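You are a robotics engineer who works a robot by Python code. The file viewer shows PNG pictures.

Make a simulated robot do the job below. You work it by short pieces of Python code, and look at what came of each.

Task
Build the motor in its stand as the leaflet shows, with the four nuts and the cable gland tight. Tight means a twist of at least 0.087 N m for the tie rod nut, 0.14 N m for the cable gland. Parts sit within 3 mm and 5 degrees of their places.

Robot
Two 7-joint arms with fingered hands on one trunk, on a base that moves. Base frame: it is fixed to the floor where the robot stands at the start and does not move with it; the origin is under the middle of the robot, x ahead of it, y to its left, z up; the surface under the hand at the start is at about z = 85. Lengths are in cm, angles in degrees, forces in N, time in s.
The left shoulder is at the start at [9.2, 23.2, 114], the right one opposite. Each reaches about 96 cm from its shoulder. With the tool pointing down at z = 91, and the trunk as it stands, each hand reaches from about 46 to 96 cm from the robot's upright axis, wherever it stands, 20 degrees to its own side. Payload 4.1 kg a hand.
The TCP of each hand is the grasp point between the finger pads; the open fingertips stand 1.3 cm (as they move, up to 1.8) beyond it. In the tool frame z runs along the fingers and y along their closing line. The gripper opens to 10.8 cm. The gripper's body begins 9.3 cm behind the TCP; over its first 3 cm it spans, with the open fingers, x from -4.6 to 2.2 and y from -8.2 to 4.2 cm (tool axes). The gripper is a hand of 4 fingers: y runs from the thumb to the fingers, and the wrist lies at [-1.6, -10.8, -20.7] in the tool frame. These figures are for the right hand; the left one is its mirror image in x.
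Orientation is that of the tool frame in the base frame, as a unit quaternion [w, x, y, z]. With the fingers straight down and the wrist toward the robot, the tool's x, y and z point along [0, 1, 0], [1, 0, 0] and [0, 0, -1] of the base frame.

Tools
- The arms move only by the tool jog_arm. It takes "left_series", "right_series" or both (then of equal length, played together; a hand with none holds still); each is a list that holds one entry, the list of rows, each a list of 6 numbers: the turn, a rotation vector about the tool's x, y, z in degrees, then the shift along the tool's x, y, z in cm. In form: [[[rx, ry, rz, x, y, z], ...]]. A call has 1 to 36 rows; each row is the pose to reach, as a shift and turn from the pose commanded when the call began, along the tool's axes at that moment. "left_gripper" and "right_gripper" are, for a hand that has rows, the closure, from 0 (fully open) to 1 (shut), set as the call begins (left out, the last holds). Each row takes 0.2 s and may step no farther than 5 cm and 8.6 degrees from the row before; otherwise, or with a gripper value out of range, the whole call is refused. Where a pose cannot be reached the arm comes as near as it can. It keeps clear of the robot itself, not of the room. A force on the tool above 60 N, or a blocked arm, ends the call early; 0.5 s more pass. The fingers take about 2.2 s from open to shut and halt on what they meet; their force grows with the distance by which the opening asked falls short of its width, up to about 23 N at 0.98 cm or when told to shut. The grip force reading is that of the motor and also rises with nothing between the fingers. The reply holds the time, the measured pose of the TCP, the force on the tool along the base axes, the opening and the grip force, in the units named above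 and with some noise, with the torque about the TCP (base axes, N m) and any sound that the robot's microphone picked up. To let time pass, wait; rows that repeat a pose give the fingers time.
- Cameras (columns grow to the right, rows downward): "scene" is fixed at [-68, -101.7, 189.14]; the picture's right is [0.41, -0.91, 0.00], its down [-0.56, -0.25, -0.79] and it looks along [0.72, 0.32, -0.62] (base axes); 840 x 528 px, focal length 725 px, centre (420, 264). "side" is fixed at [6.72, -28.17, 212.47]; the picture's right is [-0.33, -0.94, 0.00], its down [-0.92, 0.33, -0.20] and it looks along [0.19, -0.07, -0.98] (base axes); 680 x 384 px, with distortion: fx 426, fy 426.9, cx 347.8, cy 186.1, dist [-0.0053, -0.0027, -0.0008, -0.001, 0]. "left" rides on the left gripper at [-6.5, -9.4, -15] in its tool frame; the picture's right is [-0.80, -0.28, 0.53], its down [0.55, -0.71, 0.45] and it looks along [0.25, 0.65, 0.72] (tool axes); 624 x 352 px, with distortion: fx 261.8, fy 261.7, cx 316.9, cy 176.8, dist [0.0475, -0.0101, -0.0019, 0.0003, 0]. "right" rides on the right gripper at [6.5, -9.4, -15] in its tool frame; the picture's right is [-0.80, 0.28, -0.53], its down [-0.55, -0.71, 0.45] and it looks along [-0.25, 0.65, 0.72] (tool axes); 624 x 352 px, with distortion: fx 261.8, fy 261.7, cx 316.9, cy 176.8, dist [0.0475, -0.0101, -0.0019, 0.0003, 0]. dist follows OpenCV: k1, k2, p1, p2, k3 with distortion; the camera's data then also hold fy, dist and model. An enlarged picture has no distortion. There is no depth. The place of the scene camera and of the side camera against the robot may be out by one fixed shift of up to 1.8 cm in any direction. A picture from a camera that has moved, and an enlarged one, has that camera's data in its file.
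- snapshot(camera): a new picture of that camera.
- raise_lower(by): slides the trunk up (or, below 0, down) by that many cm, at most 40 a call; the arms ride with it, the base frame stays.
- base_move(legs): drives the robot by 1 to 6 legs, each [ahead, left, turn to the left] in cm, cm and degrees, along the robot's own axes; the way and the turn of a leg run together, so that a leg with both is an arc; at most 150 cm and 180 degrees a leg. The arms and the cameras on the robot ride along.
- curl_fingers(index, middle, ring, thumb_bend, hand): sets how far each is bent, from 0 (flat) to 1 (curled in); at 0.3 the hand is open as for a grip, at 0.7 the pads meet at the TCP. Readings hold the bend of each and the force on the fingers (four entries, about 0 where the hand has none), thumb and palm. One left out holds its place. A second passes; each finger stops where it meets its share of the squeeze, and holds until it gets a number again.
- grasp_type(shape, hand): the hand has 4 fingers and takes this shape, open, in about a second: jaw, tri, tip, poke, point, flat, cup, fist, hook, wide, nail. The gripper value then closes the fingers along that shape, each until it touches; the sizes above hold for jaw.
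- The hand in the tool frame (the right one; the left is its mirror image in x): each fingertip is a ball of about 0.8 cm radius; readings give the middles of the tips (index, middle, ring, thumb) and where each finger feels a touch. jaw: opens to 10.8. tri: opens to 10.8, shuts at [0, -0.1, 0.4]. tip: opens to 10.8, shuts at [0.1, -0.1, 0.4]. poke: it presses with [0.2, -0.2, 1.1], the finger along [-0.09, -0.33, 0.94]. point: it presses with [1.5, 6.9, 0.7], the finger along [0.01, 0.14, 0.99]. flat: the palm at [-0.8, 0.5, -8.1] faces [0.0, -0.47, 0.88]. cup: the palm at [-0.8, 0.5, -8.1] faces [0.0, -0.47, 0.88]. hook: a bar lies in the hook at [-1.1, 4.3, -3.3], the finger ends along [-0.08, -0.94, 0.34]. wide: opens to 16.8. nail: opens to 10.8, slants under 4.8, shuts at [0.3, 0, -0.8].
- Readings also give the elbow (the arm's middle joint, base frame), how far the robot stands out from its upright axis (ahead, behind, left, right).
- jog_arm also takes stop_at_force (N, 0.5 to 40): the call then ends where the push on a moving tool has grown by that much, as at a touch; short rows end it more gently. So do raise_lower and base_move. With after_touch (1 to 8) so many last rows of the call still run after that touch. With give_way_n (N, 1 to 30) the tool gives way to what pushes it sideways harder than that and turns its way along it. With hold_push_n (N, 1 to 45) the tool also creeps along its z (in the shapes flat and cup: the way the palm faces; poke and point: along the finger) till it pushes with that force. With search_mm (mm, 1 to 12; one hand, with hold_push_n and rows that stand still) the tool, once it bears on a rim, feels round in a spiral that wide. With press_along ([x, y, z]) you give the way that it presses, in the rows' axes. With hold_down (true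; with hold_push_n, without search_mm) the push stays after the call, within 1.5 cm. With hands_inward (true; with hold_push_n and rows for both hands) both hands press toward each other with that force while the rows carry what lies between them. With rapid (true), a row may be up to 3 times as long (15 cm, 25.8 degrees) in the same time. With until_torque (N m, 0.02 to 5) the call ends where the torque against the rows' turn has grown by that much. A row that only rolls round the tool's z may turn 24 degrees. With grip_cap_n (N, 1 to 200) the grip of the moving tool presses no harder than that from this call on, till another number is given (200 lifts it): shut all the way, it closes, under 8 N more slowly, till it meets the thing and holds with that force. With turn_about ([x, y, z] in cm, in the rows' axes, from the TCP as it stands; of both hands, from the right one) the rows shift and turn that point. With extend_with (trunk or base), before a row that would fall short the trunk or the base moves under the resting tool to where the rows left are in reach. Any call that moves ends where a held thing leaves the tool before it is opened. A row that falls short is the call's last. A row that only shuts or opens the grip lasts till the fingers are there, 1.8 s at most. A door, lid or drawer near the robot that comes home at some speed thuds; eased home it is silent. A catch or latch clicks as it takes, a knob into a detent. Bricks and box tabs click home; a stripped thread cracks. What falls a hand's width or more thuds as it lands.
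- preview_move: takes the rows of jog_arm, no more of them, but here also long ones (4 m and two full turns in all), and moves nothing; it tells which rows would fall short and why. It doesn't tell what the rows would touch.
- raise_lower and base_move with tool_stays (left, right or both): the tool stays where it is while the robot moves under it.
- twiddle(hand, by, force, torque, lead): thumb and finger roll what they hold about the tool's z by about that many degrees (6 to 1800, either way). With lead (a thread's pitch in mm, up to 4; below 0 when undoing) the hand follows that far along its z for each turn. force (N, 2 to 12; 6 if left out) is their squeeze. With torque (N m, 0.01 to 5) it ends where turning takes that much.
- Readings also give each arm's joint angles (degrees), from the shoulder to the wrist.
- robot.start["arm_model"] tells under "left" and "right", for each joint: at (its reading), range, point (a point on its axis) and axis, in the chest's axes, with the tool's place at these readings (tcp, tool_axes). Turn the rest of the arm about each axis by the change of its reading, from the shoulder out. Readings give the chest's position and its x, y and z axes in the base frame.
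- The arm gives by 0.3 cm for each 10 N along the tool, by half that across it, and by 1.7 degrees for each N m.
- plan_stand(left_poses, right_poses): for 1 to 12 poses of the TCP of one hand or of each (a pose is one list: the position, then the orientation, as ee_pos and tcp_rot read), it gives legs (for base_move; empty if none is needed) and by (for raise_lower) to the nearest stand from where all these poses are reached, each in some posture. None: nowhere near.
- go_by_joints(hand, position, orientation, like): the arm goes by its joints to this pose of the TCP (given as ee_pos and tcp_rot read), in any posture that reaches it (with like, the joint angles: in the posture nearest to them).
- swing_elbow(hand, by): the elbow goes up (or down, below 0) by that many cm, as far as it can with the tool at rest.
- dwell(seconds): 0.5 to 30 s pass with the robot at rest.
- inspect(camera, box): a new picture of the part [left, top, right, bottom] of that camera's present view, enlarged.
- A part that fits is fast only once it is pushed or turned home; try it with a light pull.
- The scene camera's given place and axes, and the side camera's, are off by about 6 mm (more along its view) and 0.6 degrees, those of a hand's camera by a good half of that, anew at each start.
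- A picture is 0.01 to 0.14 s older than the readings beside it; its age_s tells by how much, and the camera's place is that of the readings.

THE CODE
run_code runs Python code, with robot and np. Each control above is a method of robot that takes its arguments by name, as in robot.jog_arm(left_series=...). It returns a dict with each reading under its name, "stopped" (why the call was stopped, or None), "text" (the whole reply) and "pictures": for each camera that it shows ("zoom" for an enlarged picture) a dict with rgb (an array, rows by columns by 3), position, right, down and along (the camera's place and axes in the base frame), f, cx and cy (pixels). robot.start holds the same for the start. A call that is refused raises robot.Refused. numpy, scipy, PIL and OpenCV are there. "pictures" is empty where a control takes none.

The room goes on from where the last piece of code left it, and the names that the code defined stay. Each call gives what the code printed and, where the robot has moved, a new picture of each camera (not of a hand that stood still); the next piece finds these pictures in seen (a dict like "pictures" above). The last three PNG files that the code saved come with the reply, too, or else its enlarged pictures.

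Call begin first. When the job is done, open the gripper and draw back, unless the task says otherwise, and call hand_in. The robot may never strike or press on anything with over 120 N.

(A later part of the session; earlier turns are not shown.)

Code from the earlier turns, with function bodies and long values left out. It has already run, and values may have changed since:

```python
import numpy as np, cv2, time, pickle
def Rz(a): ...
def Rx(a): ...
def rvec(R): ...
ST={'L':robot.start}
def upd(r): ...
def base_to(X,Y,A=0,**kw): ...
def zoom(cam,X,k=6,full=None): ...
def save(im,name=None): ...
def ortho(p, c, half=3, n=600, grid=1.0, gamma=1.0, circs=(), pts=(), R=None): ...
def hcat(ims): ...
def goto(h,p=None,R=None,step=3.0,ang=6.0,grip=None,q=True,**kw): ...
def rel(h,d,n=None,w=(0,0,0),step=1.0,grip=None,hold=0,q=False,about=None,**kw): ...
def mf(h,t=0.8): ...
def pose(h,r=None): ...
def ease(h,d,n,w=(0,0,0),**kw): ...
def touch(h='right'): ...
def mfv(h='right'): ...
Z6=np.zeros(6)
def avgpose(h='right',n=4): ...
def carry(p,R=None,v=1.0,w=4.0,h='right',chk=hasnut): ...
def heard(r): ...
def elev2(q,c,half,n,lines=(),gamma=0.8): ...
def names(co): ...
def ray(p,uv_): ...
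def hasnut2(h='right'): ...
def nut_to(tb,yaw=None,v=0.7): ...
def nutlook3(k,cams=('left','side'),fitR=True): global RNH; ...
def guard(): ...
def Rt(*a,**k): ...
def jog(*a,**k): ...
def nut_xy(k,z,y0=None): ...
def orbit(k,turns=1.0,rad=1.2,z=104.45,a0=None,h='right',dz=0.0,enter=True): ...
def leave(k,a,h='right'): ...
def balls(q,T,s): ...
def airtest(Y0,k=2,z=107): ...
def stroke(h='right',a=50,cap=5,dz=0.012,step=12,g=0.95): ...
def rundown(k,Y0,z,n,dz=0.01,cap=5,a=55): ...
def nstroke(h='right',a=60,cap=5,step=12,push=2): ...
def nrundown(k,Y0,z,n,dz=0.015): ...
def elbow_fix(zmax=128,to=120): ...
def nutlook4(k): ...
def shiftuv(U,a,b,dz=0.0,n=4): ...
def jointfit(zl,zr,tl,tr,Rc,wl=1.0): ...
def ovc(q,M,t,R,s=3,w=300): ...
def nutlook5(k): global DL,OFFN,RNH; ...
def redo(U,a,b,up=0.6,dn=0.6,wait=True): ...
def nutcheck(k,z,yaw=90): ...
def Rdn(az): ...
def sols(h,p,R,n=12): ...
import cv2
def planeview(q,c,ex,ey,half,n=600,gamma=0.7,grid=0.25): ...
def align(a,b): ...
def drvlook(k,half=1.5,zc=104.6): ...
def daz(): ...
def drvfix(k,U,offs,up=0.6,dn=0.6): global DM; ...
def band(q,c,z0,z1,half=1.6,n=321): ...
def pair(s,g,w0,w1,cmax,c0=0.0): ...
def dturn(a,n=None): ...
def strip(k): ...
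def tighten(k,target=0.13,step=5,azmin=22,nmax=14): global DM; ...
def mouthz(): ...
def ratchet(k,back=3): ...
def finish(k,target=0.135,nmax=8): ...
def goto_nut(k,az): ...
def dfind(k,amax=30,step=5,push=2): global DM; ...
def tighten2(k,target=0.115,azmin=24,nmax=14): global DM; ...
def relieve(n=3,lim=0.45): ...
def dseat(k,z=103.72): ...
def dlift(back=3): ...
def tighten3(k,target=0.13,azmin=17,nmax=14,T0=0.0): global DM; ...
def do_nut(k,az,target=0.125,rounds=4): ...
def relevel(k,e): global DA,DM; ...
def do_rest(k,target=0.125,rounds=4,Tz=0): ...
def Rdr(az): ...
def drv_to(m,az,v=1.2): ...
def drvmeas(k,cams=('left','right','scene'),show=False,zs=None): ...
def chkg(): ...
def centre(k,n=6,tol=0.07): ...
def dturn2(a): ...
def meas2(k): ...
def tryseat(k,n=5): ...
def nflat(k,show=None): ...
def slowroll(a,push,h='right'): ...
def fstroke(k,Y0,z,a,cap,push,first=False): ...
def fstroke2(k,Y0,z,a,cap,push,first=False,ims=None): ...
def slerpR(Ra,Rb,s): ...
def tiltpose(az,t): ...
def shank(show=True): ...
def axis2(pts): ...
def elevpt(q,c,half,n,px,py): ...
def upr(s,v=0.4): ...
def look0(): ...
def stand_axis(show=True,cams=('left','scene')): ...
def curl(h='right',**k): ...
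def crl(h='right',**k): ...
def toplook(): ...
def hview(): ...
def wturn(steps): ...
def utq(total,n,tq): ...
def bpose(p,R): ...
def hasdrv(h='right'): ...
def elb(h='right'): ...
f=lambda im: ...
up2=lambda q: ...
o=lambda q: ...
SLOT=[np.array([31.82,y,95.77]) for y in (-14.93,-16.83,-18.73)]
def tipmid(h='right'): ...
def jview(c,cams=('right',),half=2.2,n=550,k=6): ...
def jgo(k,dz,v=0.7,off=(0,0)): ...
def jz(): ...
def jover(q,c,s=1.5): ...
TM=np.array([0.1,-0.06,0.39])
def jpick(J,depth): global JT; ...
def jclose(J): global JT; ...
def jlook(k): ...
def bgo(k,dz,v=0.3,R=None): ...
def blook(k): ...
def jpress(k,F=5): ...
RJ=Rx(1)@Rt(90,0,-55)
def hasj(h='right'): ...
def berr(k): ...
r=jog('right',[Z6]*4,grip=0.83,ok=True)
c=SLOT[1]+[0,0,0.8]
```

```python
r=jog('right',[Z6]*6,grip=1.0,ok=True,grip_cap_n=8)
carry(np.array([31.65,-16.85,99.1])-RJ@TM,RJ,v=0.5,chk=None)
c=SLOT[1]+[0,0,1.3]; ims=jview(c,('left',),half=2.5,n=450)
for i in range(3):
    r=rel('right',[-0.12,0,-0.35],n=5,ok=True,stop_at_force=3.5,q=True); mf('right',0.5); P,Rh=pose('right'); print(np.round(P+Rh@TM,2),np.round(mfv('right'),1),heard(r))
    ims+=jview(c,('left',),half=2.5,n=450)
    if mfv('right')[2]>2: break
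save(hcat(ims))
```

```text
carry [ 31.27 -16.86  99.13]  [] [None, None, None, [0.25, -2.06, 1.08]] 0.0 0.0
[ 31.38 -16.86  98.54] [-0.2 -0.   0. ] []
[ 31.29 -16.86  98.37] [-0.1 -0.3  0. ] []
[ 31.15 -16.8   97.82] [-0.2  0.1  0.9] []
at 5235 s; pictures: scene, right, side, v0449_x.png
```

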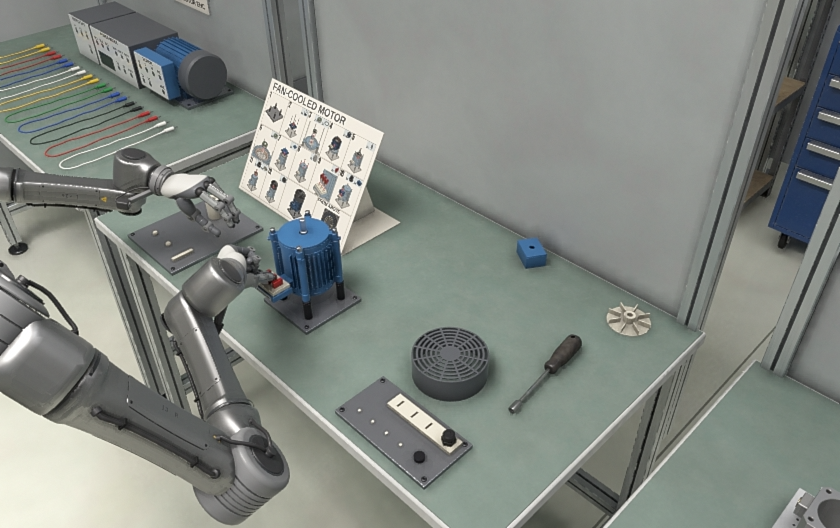

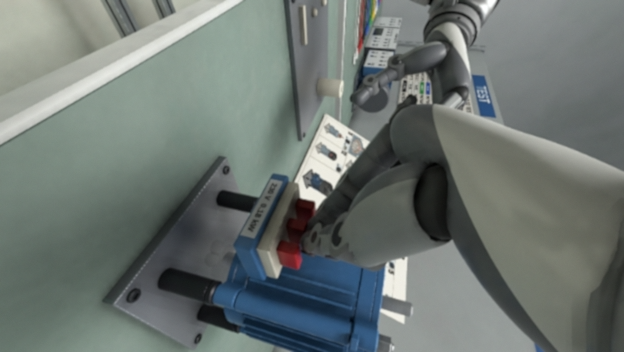

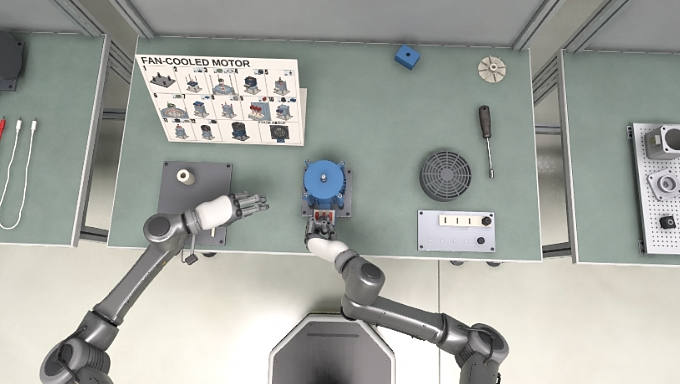

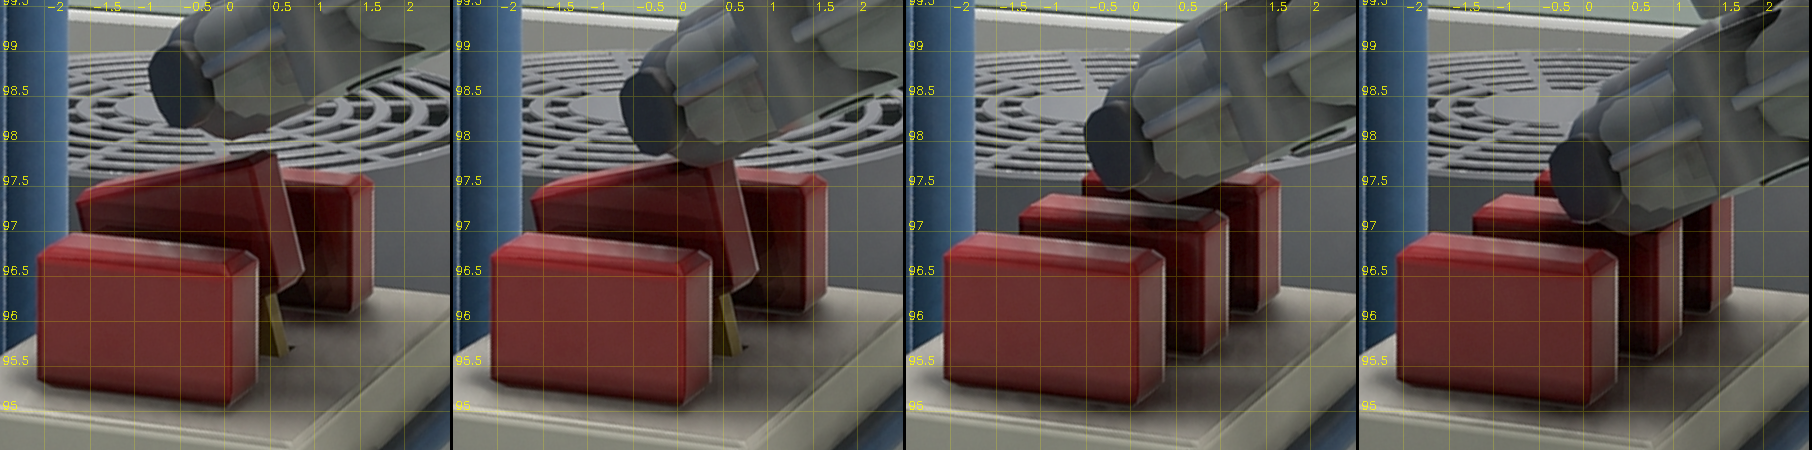

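```python
RJ=Rx(1)@Rt(90,0,-45)
for k in (1,2,0): print('slot',k); jpress(k,5)
c=SLOT[1]+[0,0,0.8]; save(hcat(jview(c,('right','left'),half=3.0,n=600)))
```

```text
slot 1
carry [ 30.93 -16.72  99.35]  [] [None, None, None, [0.25, -2.06, 1.08]] 0.0 0.1
carry [ 31.49 -17.04  98.66]  [] [None, None, None, [0.25, -2.06, 1.08]] 0.1 0.0
R p [ 31.57 -16.79  98.1 ] ypr [ 89.9   0.7 -45.2] F [0.  1.1 2.3] T [ 0.01 -0.01  0.  ] w 0.0 g 7.2 stop: stopped in row 8 (right hand): the force on the tool changed by as much as was asked; the commanded pose now lies on the row's line, as far along as the tool got
    heard: snap | stopped in row 8 (right hand): the force on the tool changed by as much as was asked; the commanded pose now lies on the row's line, as far along as the tool got
press [-0.01 -0.01  0.71] [1.4 1.7 2.8] ['heard: snap'] [] stopped in row 8 (right hand): the force on the tool changed by as much as was asked; the commanded pose now lies on the row's line, as far along as the tool got
slot 2
carry [ 31.48 -17.   100.06]  [] [None, None, None, [0.25, -2.06, 1.08]] 0.0 0.1
carry [ 31.67 -18.71  98.79]  [] [None, None, None, [0.25, -2.06, 1.08]] 0.0 0.0
R p [ 31.63 -18.57  98.28] ypr [ 89.9   0.9 -44.8] F [-1.2 -0.   1.9] T [-0.02  0.02  0.  ] w 0.0 g 5.9 stop: stopped in row 7 (right hand): the force on the tool changed by as much as was asked; the commanded pose now lies on the row's line, as far along as the tool got
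    heard: snap | stopped in row 7 (right hand): the force on the tool changed by as much as was asked; the commanded pose now lies on the row's line, as far along as the tool got
press [0.   0.12 0.84] [-0.5  0.1  2.4] ['heard: snap'] [] stopped in row 7 (right hand): the force on the tool changed by as much as was asked; the commanded pose now lies on the row's line, as far along as the tool got
slot 0
carry [ 31.77 -18.57 100.1 ]  [] [None, None, None, [0.25, -2.06, 1.08]] 0.0 0.0
carry [ 31.45 -14.88  98.93]  [] [None, None, None, [0.25, -2.06, 1.08]] 0.1 0.1
R p [ 31.55 -14.82  98.2 ] ypr [ 90.5   1.3 -45.1] F [ 0.1 -0.1  2.1] T [-0.05  0.    0.  ] w 0.0 g 5.0 stop: stopped in row 8 (right hand): the force on the tool changed by as much as was asked; the commanded pose now lies on the row's line, as far along as the tool got
    stopped in row 8 (right hand): the force on the tool changed by as much as was asked; the commanded pose now lies on the row's line, as far along as the tool got
press [-0.07  0.05  0.77] [-0.1 -0.3  2. ] [] [] stopped in row 8 (right hand): the force on the tool changed by as much as was asked; the commanded pose now lies on the row's line, as far along as the tool got
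at 5261 s; pictures: scene, right, side, v0450_x.png
```

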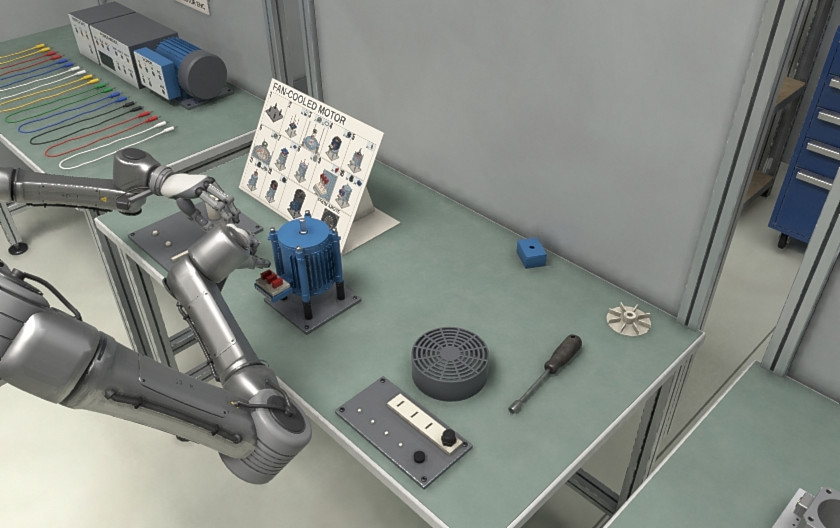

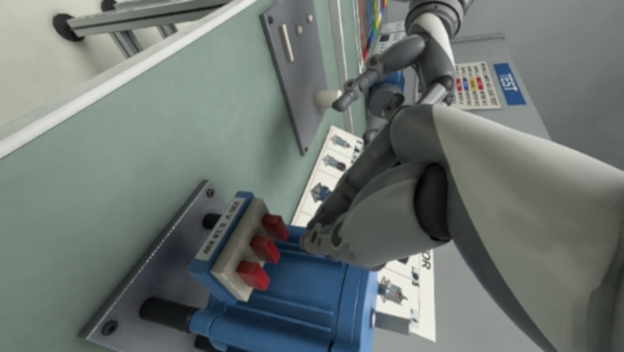

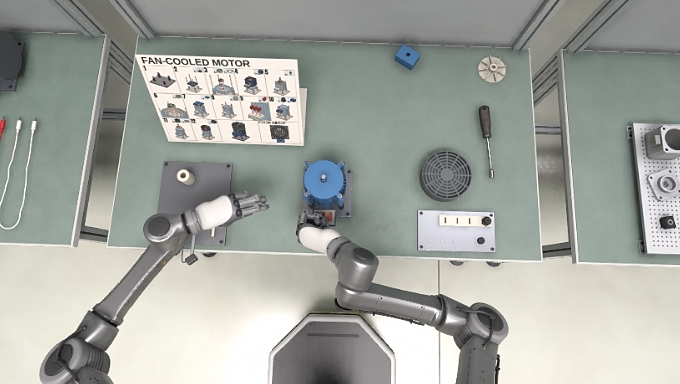

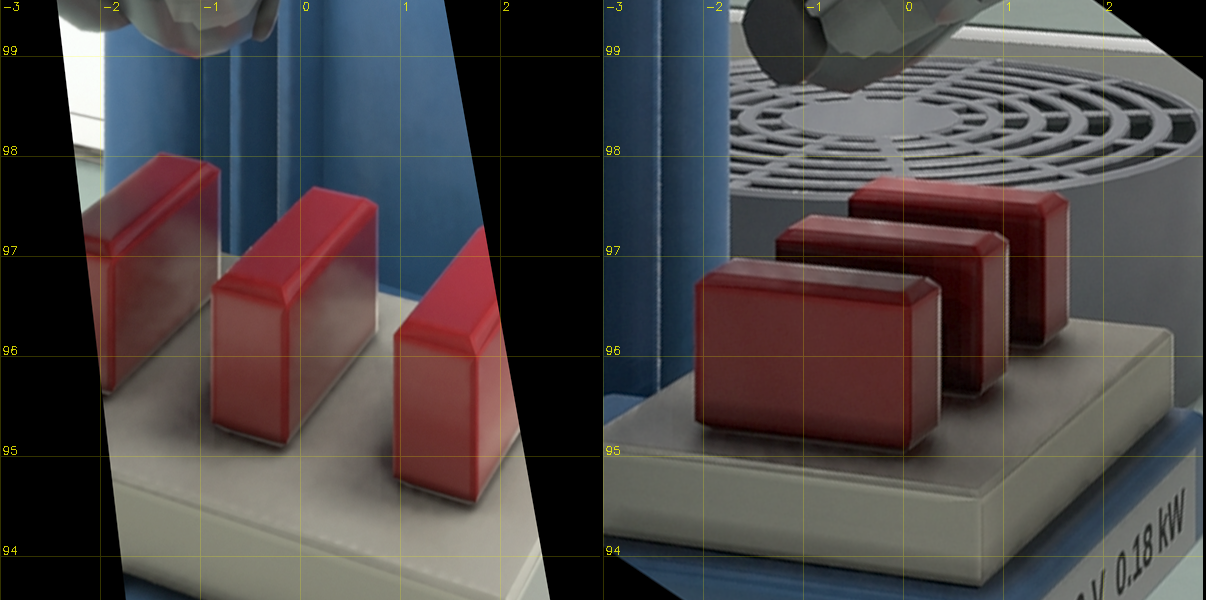

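```python
goto('right',[27,-22,108],RJ); goto('right',[30,-38,110],Rt(90,0,-20))
goto('left',[28,12,110],Rt(-60,30)); goto('left',[24,24,120],Rt(-55,25)); print(pose('left')[0],np.round(ST['L']['left_joint angles']),elb('left'))
cL=np.array([85.6,-41.16,88.46])
im=ortho(zoom('side',cL,6),cL,6,600); im=im[0] if isinstance(im,tuple) else im
im2=ortho(zoom('scene',cL,6),cL,6,600); im2=im2[0] if isinstance(im2,tuple) else im2
save(hcat([im,im2]))
```

```text
[ 24.059  23.996 120.03 ] [-10. 102. -12. 102.  -7.  43.  84.] [-18.4  42.7 141.2]
at 5272 s; pictures: scene, right, left, side, v0451_x.png
```

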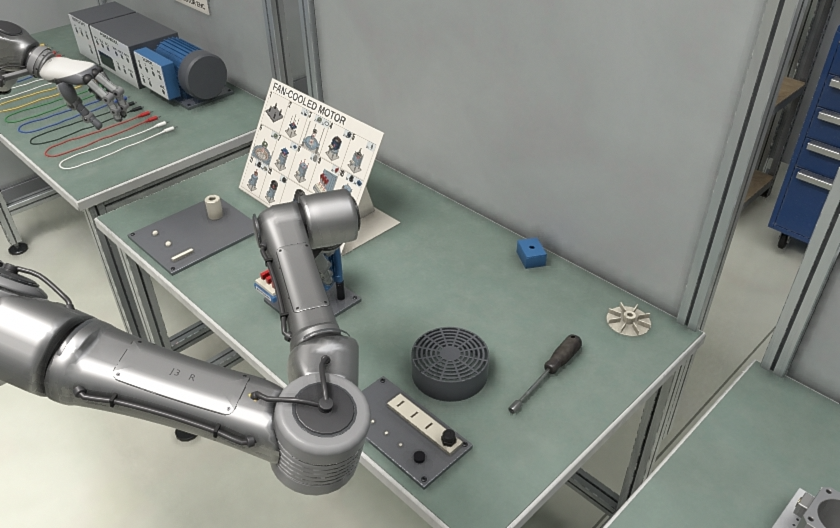

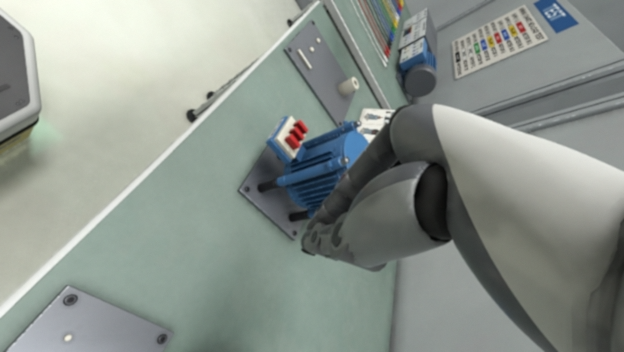

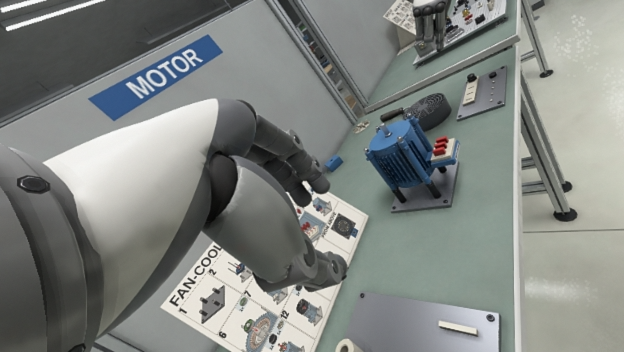

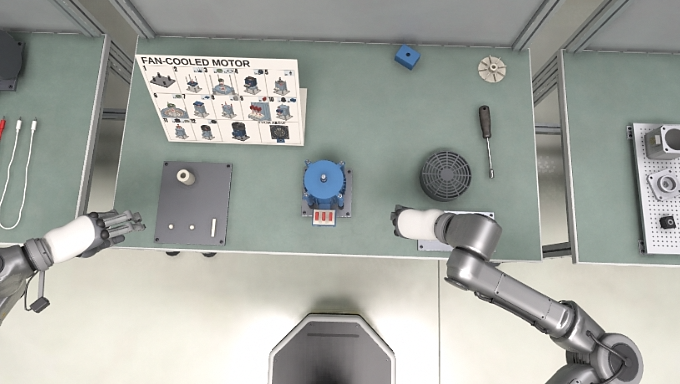

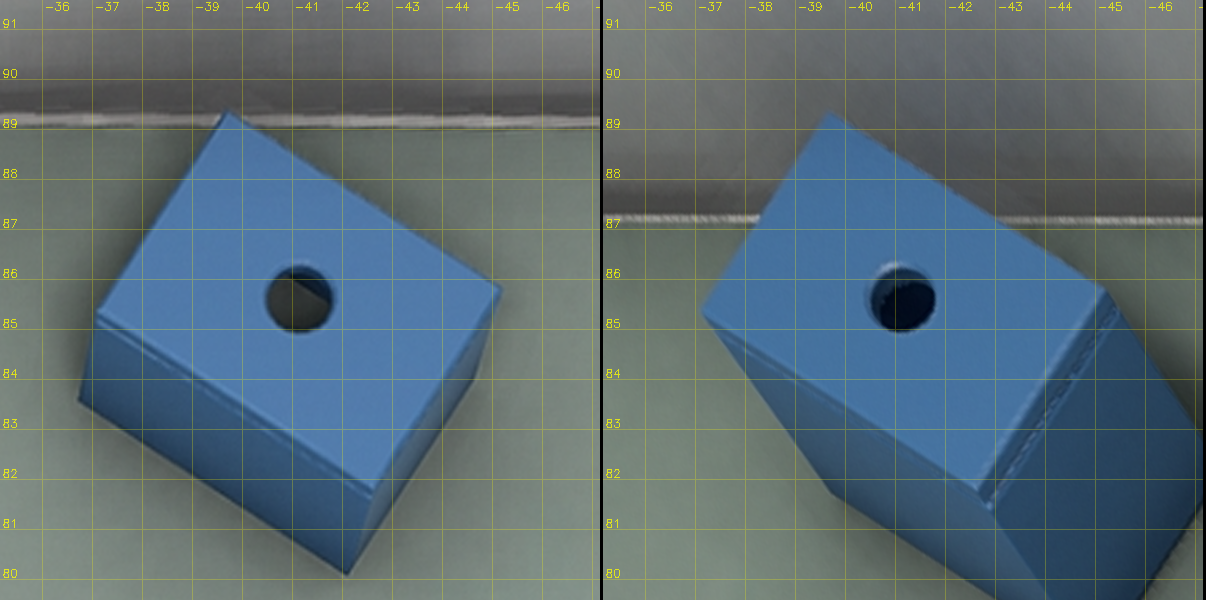

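```python
base_to(-1,-20,0); print(pose('right')[0],pose('left')[0],elb(),np.round(ST['L']['right_joint angles']))
RL=Rt(57.3,0,-38); cL=np.array([85.55,-41.13,88.46])
upd(robot.grasp_type(shape='tri',hand='right')); jog('right',[Z6]*3,grip=0.22,ok=True,grip_cap_n=200); print(ST['L']['right_fingertips'],ST['L']['right_gripper_width'])
goto('right',[72,-41,104],RL); print(elb(),np.round(ST['L']['right_joint angles']))
goto('right',cL+[-2,1.3,6],RL); print(elb(),np.round(ST['L']['right_joint angles'])); mf('right',0.5)
o=lambda q,c,h,n=600,**k: (lambda x: x[0] if isinstance(x,tuple) else x)(ortho(q,c,h,n,**k))
qa=zoom('right',cL,3); save(hcat([o(qa,cL,6),cv2.resize(qa['rgb'],(1070,600))]))
```

```text
base [ -0.64 -19.89   0.6 ] None 
[ 56.961 -38.836 110.1  ] [ 50.983  22.752 120.01 ] [ 28.6 -75.1 125.3] [ 42.  66. -40. 128.  80. -58. -32.]
[[0.87, 4.99, 0.39], [-0.93, 4.83, 0.42], [-2.71, -0.76, -6.03], [-0.64, -5.06, 0.18]] 8.21
[ 31.7 -66.5 114.5] [ 39.  45. -45. 108.  25. -59.  -6.]
[ 36.9 -57.6 113.5] [ 46.  32. -50.  73.  28. -40. -16.]
at 5283 s; pictures: scene, right, left, side, v0452_x.png
```

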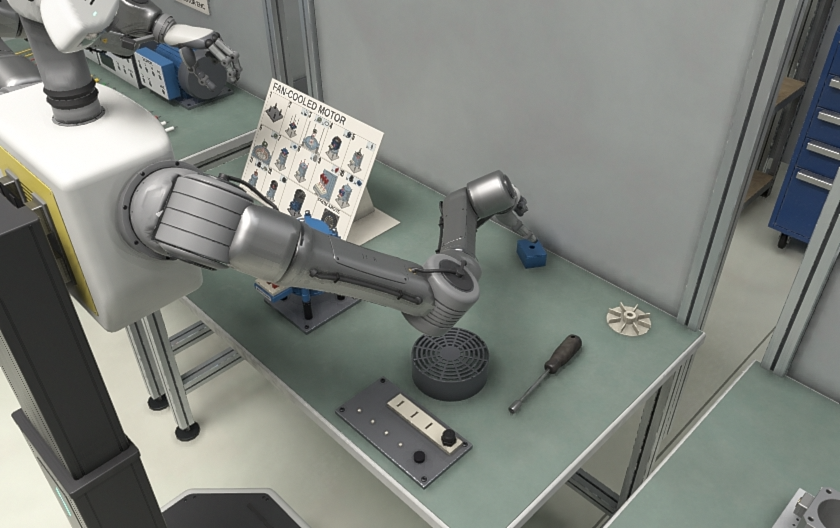

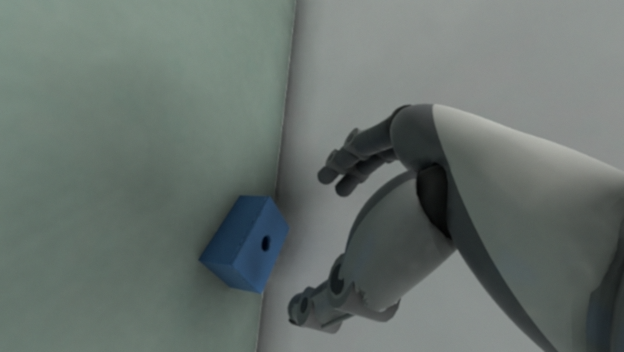

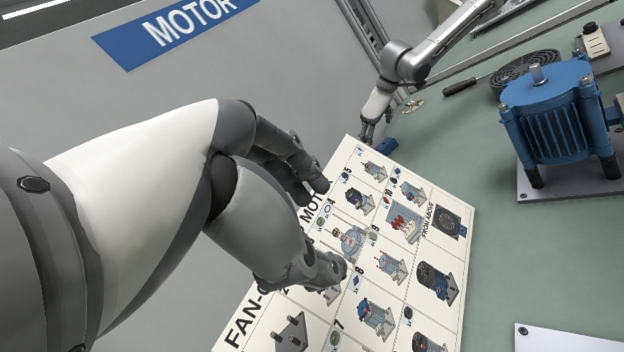

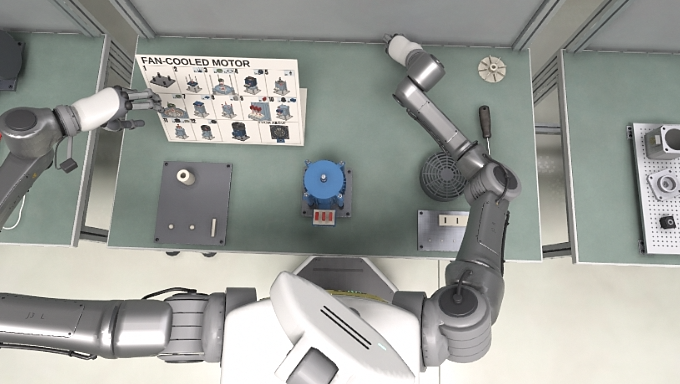

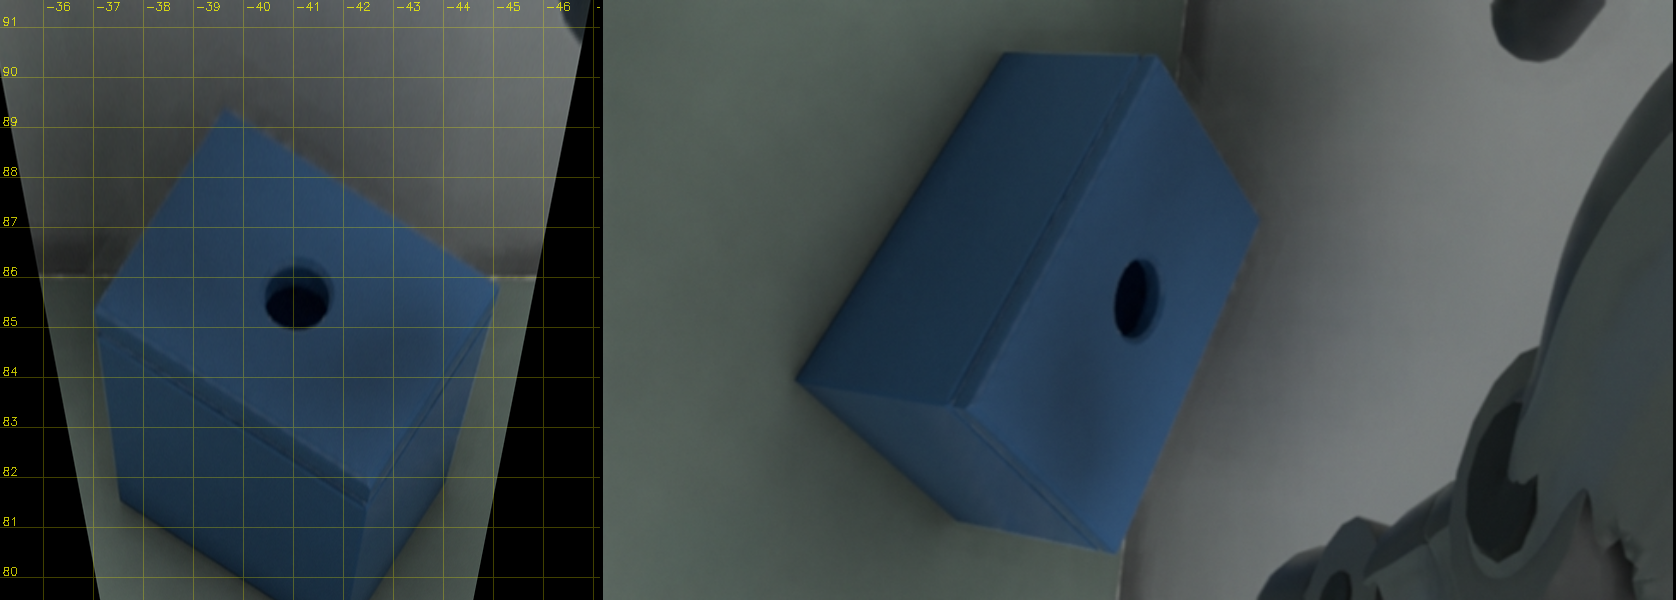

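```python
TL=np.array([-0.2,-0.05,0.35]); jog('right',[Z6]*2,grip=0.26,ok=True)
g=cL+[0,0,-1.4]
carry(g+[0,0,4]-RL@TL,RL,v=0.8,chk=None)
r=rel('right',g-RL@TL-pose('right')[0],n=8,ok=True,stop_at_force=4.0)
r=jog('right',[Z6]*8,grip=1.0,ok=True,grip_cap_n=8); print(r['right_gripper_width'],r['right_finger forces'],touch('right'),r['right_fingertips'],np.round(mfv('right'),1))
qb=zoom('right',cL-[0,0,1.5],2.5); save(cv2.resize((255*(qb['rgb']/255.)**0.6).astype(np.uint8),(1070,600)))
```

```text
carry [ 85.41 -40.92  91.32]  [] [None, None, None, [0.25, -2.06, 1.08]] 0.1 0.0
R p [ 85.26 -41.1   87.31] ypr [ 57.4  -0.  -38.1] F [ 0.3  0.  -0.9] T [ 0.01  0.01 -0.02] w 7.78 g 0.0 stop: None
6.16 [4.3, 3.2, 0.0, 0.1, 7.8, 0.0] [[0.87, 3.32, 0.36], [-1.08, 3.3, 0.34], None, [-0.39, -3.33, 0.33]] [[0.92, 3.94, 0.34], [-0.89, 3.92, 0.49], [-2.64, -0.44, -7.09], [-0.53, -3.93, 0.34]] [-0.1 -0.1  0.4]
at 5291 s; pictures: scene, right, side, v0453_x.png
```

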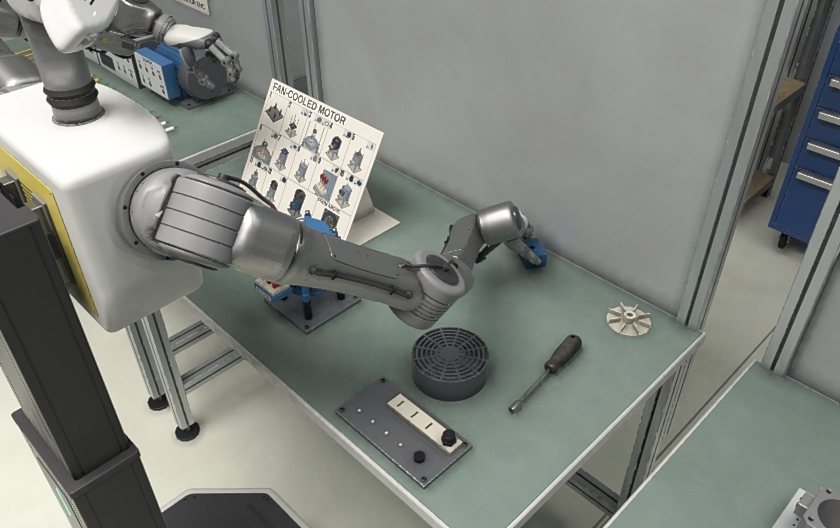

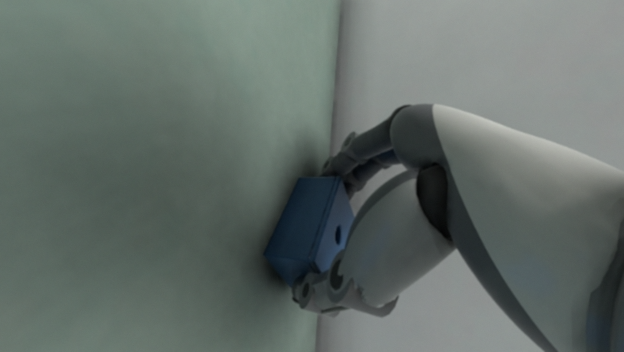

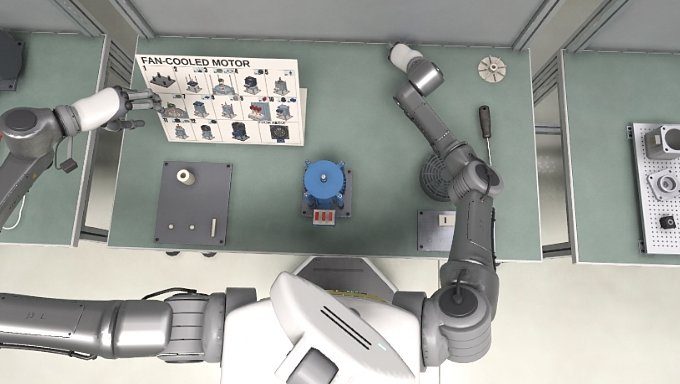

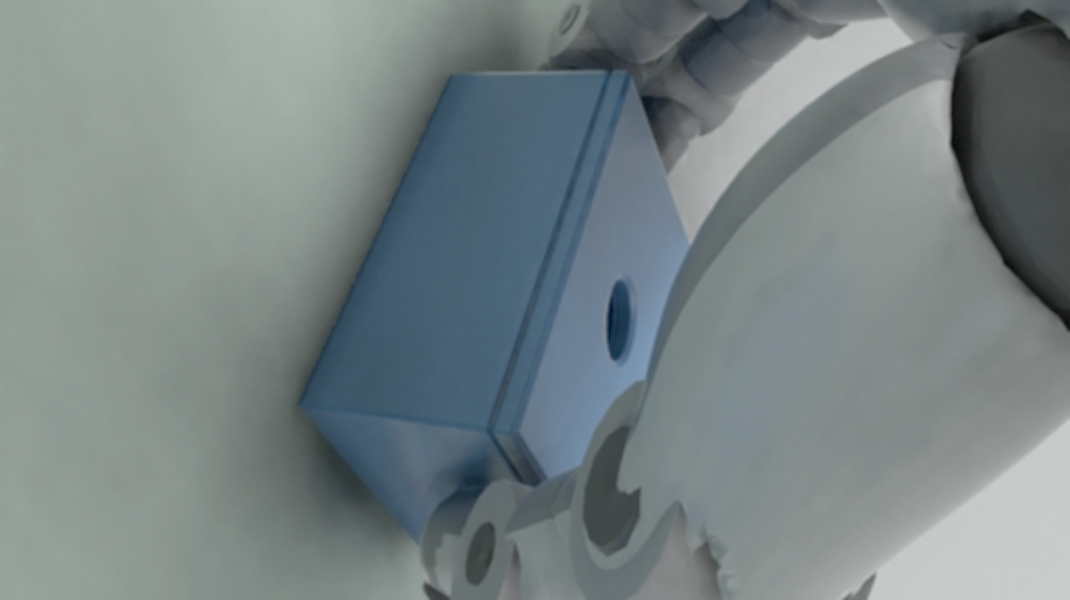

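```python
def has3(h='right'):
    f=ST['L'][h+'_finger forces']; return f[0]+f[1]>2.5 and f[4]>2.5
P,Rh=avgpose('right',2); LT=Rh.T@(cL-P); LR=Rh.T@Rz(57.3-90); print(LT)
def onvert(q,uv,xy):
    d=ray(q,uv); d=d[1] if isinstance(d,tuple) else d; o_=q['position']; t=((np.array(xy)-o_[:2])@d[:2])/(d[:2]@d[:2]); return o_+t*d
s=624/1070
print(onvert(qa,np.array([797-603,380])*s,(81.70,-42.6)),onvert(qa,np.array([1004-603,53])*s,(85.3,-37.03)),onvert(qa,np.array([965-603,408])*s,(81.74,-42.58)))
carry(P+[0,0,3],v=0.6,chk=has3); carry(P+[-12,0,14],v=1.5,chk=has3); carry([62,-40,106],Rt(75,0,-38),v=1.5,chk=has3)
base_to(-27,-19,0); print(has3(),pose('right')[0],pose('left')[0])
```

```text
[-0.931  0.148 -0.757]
[ 81.715 -42.522  85.255] [ 85.302 -37.046  85.174] [ 81.75  -42.529  88.472]
carry [ 85.04 -41.04  90.4 ]  [] [[0.84, 3.31, 0.41], [-0.97, 3.32, 0.43], None, [-0.38, -3.27, 0.28]] 4.2 7.4
carry [ 73.4  -40.96 101.29]  [] [[1.0, 3.33, 0.53], [-0.93, 3.51, 0.48], None, [-0.31, -3.32, 0.33]] 3.8 7.0
carry [ 62.08 -39.98 105.8 ]  [] [[0.91, 3.26, 0.49], [-0.98, 3.45, 0.46], None, [-0.32, -3.19, 0.38]] 3.9 7.3
base [-26.98 -19.46   0.2 ] None right_touch: [[1.05, 3.3, 0.52], [-0.82, 3.41, 0.49], -, [-0.44, -3.17, 0.24]]
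True [ 35.186 -38.979 105.85 ] [ 24.115  23.878 119.98 ]
at 5304 s; pictures: scene, right, left, side
```

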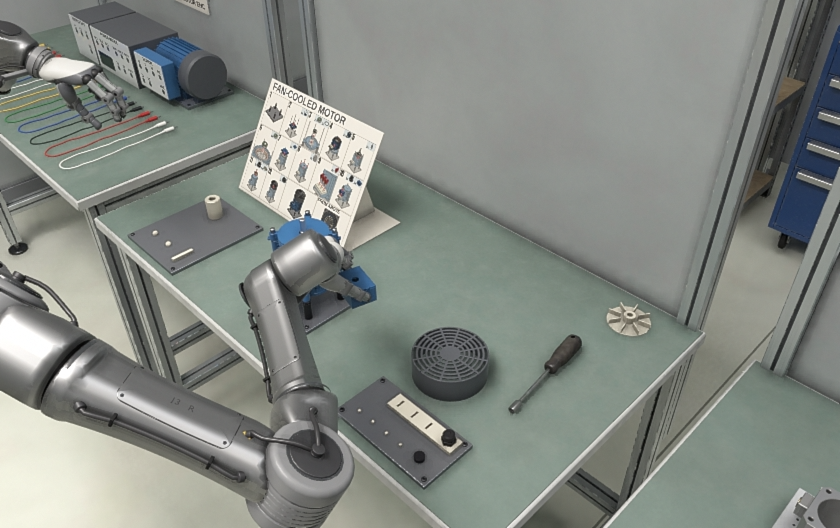

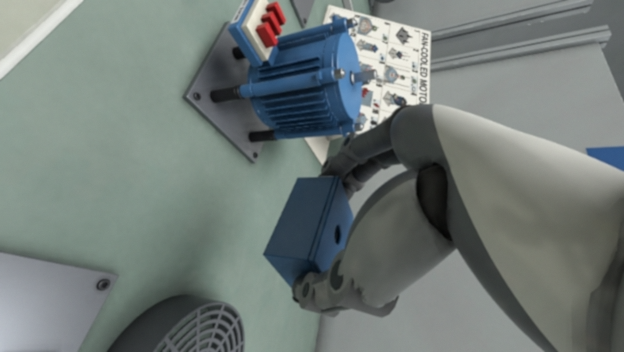

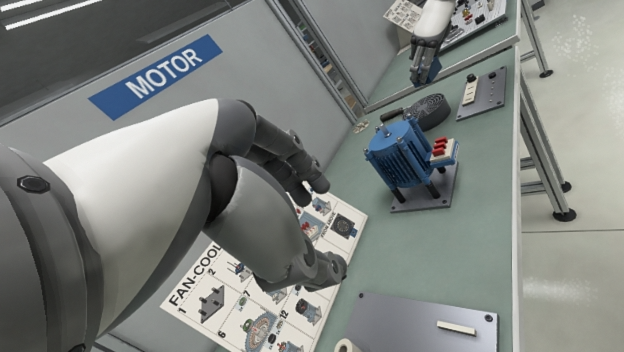

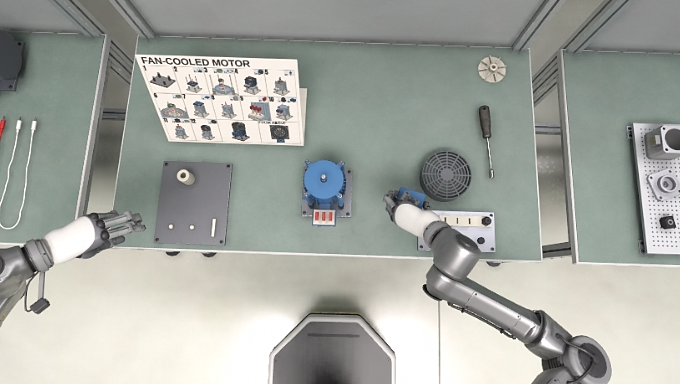

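```python
goto('left',[28,10,110],Rt(-60,30)); goto('left',[33,2,100],Rt(-65,40))
BC=np.array([31.82,-16.83,95.77]); RLt=Rz(-0.6)
def lidgo(d,v=0.7):
    R=RLt@LR.T; carry(BC+np.array(d,float)+[0,0,3.3]-R@LT,R,v=v,chk=has3)
lidgo([-6,-12,5],2); lidgo([-4,0,3],1.5); lidgo([0,0,1.9]); mf('right',0.5); print(elb(),mfv('right'))
def lidlook(half=4.5,n=720,dz=0.8):
    P,Rh=avgpose('right',2); print('lid bottom rel block top',np.round(P+Rh@LT-BC-[0,0,3.3],2),np.round(rvec(Rh@LR),1))
    c=BC+[0,0,dz]; o_=[elev2(zoom(cam,c,k),c,half,n,gamma=0.6) for cam,k in (('right',2.2),('left',4))]; save(hcat([x[0] for x in o_])); print([np.round(x[1],3) for x in o_])
lidlook()
```

```text
carry [ 25.5  -28.92 102.98]  [] [[0.92, 3.28, 0.37], [-0.94, 3.3, 0.35], None, [-0.36, -3.3, 0.34]] 4.5 8.3
carry [ 27.51 -17.06 100.66]  [] [[0.91, 3.29, 0.49], [-1.03, 3.28, 0.43], None, [-0.39, -3.3, 0.3]] 4.5 8.0
carry [ 31.64 -16.87  99.77]  [] [[0.89, 3.29, 0.61], [-0.93, 3.35, 0.4], None, [-0.37, -3.27, 0.34]] 4.2 7.8
[  5.8 -57.9 109.2] [ 0.092 -0.35  -0.9  ]
lid bottom rel block top [0.08 0.12 1.86] [-0.2 -0.1 -0.5]
[array([ 0.526, -0.85 , -0.   ]), array([-0.937, -0.35 ,  0.   ])]
at 5318 s; pictures: scene, right, left, side, v0454_x.png
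```

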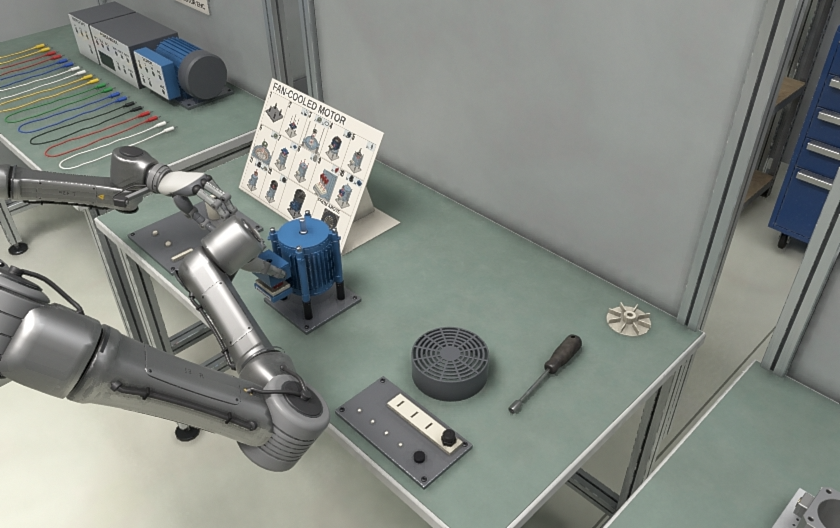

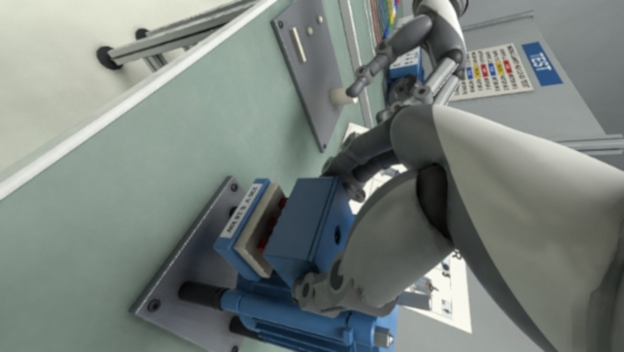

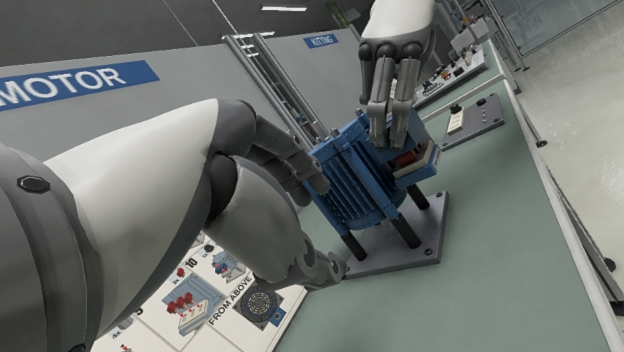

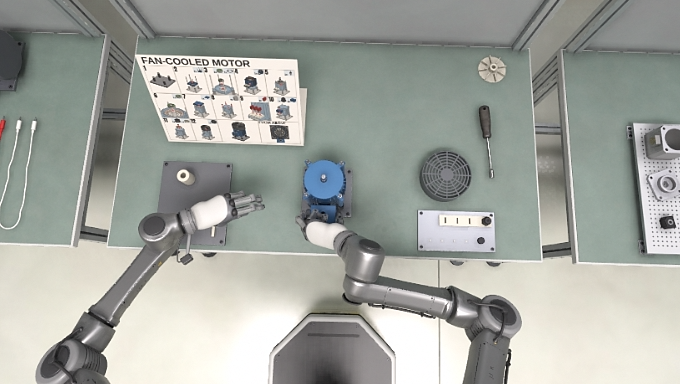

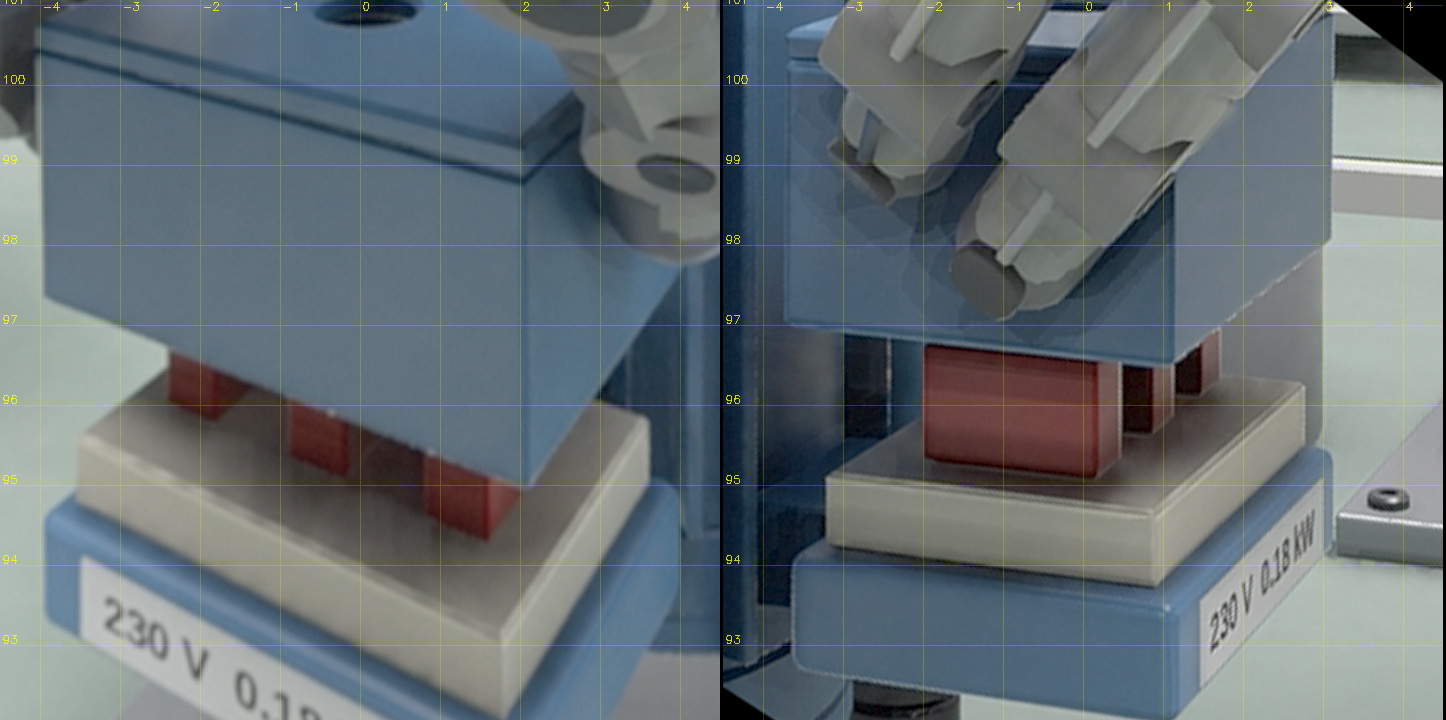

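```python
r=rel('right',[-0.03,-0.03,-1.6],n=8,ok=True,stop_at_force=3.5,q=True); mf('right',0.5); print(mfv('right')); lidlook(dz=0.3)
```

```text
[-0.104 -0.008 -1.06 ]
lid bottom rel block top [0.01 0.04 0.35] [-0.2 -0.1 -0.5]
[array([ 0.528, -0.849, -0.   ]), array([-0.937, -0.35 ,  0.   ])]
at 5321 s; pictures: scene, right, side, v0455_x.png
```

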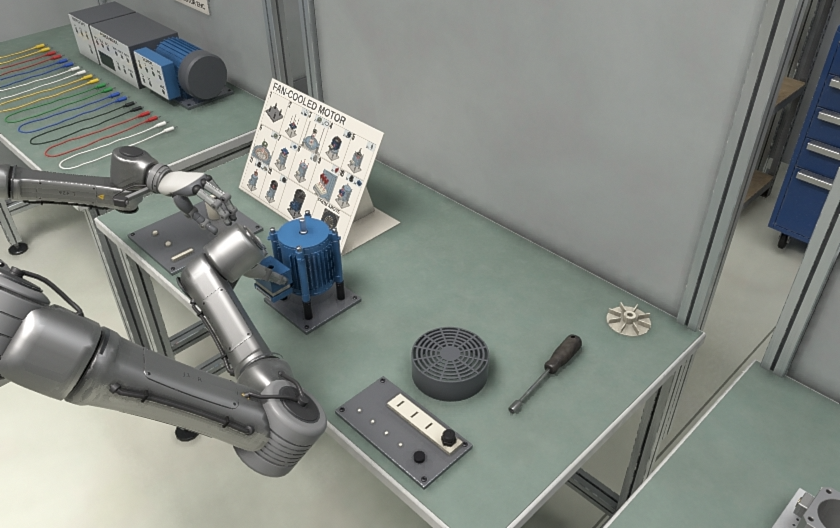

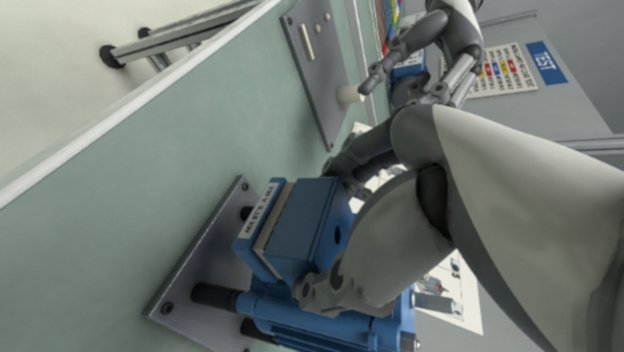

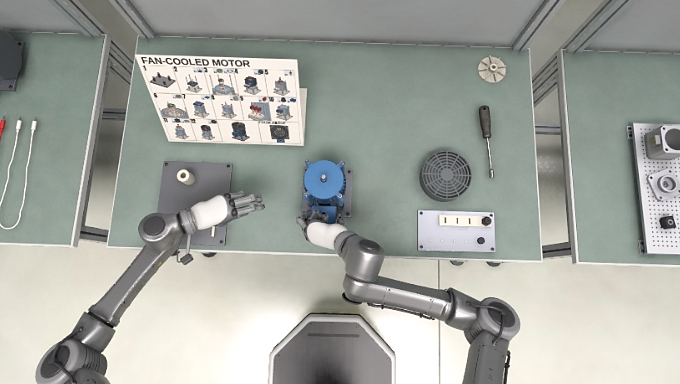

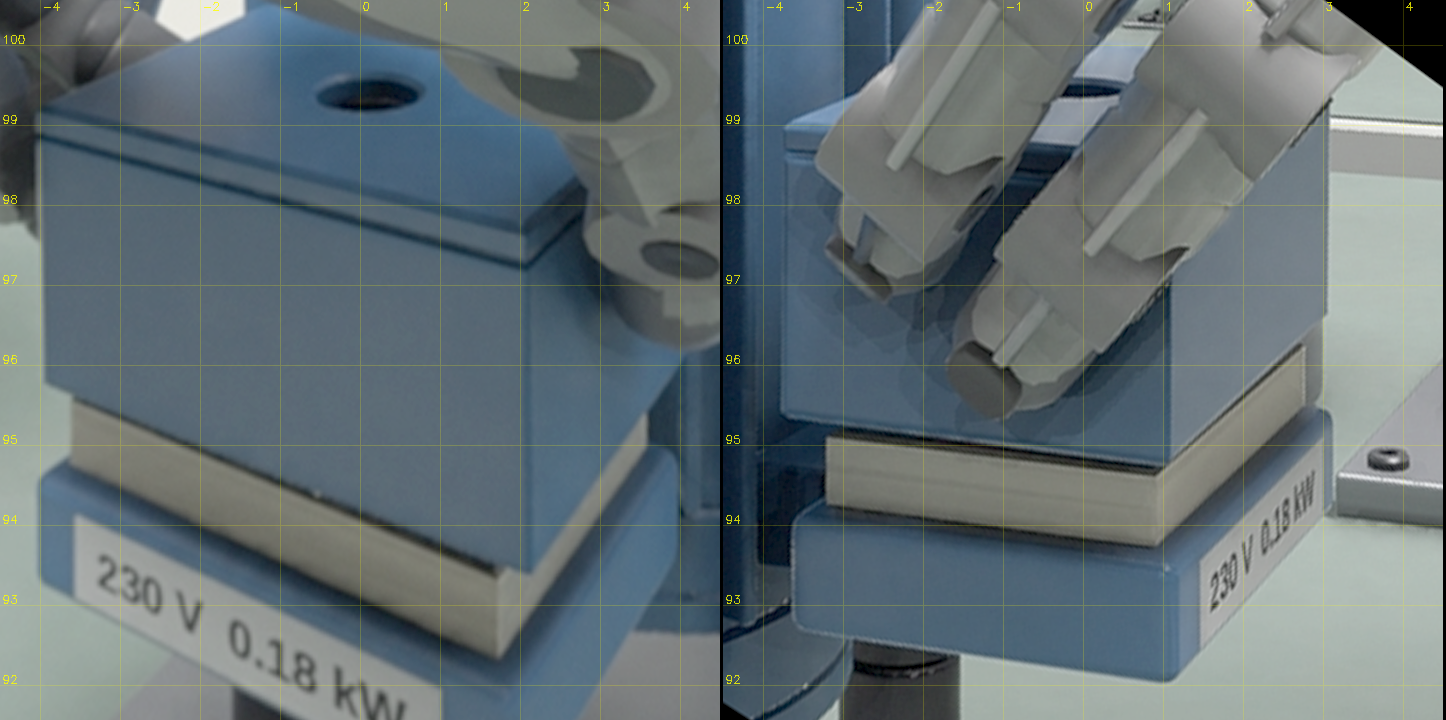

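```python
ease('right',[-0.06,0.03,0],3,ok=True); P,Rh=avgpose('right',2); print(np.round(P+Rh@LT-BC-[0,0,3.3],2))
r=rel('right',[0,0,-1.45],n=12,ok=True,stop_at_force=5.0); mf('right',0.5); print(mfv('right')); lidlook(dz=0.3)
```

```text
[-0.07  0.2   0.2 ]
R p [ 31.52 -16.74  97.13] ypr [ 89.6  -0.1 -38.1] F [-0.6 -0.8  0.7] T [ 0.07  0.02 -0.03] w 6.15 g 8.1 stop: stopped in row 12 (right hand): the force on the tool changed by as much as was asked; the commanded pose now lies on the row's line, as far along as the tool got
    right_touch: [[1.03, 3.31, 0.41], [-1.08, 3.37, 0.38], -, [-0.38, -3.34, 0.27]] | stopped in row 12 (right hand): the force on the tool changed by as much as was asked; the commanded pose now lies on the row's line, as far along as the tool got
[-0.682 -0.679  1.29 ]
lid bottom rel block top [-0.03  0.24 -0.76] [-0.  -0.1 -0.6]
[array([ 0.52 , -0.854, -0.   ]), array([-0.937, -0.351,  0.   ])]
at 5328 s; pictures: scene, right, side, v0456_x.png
```

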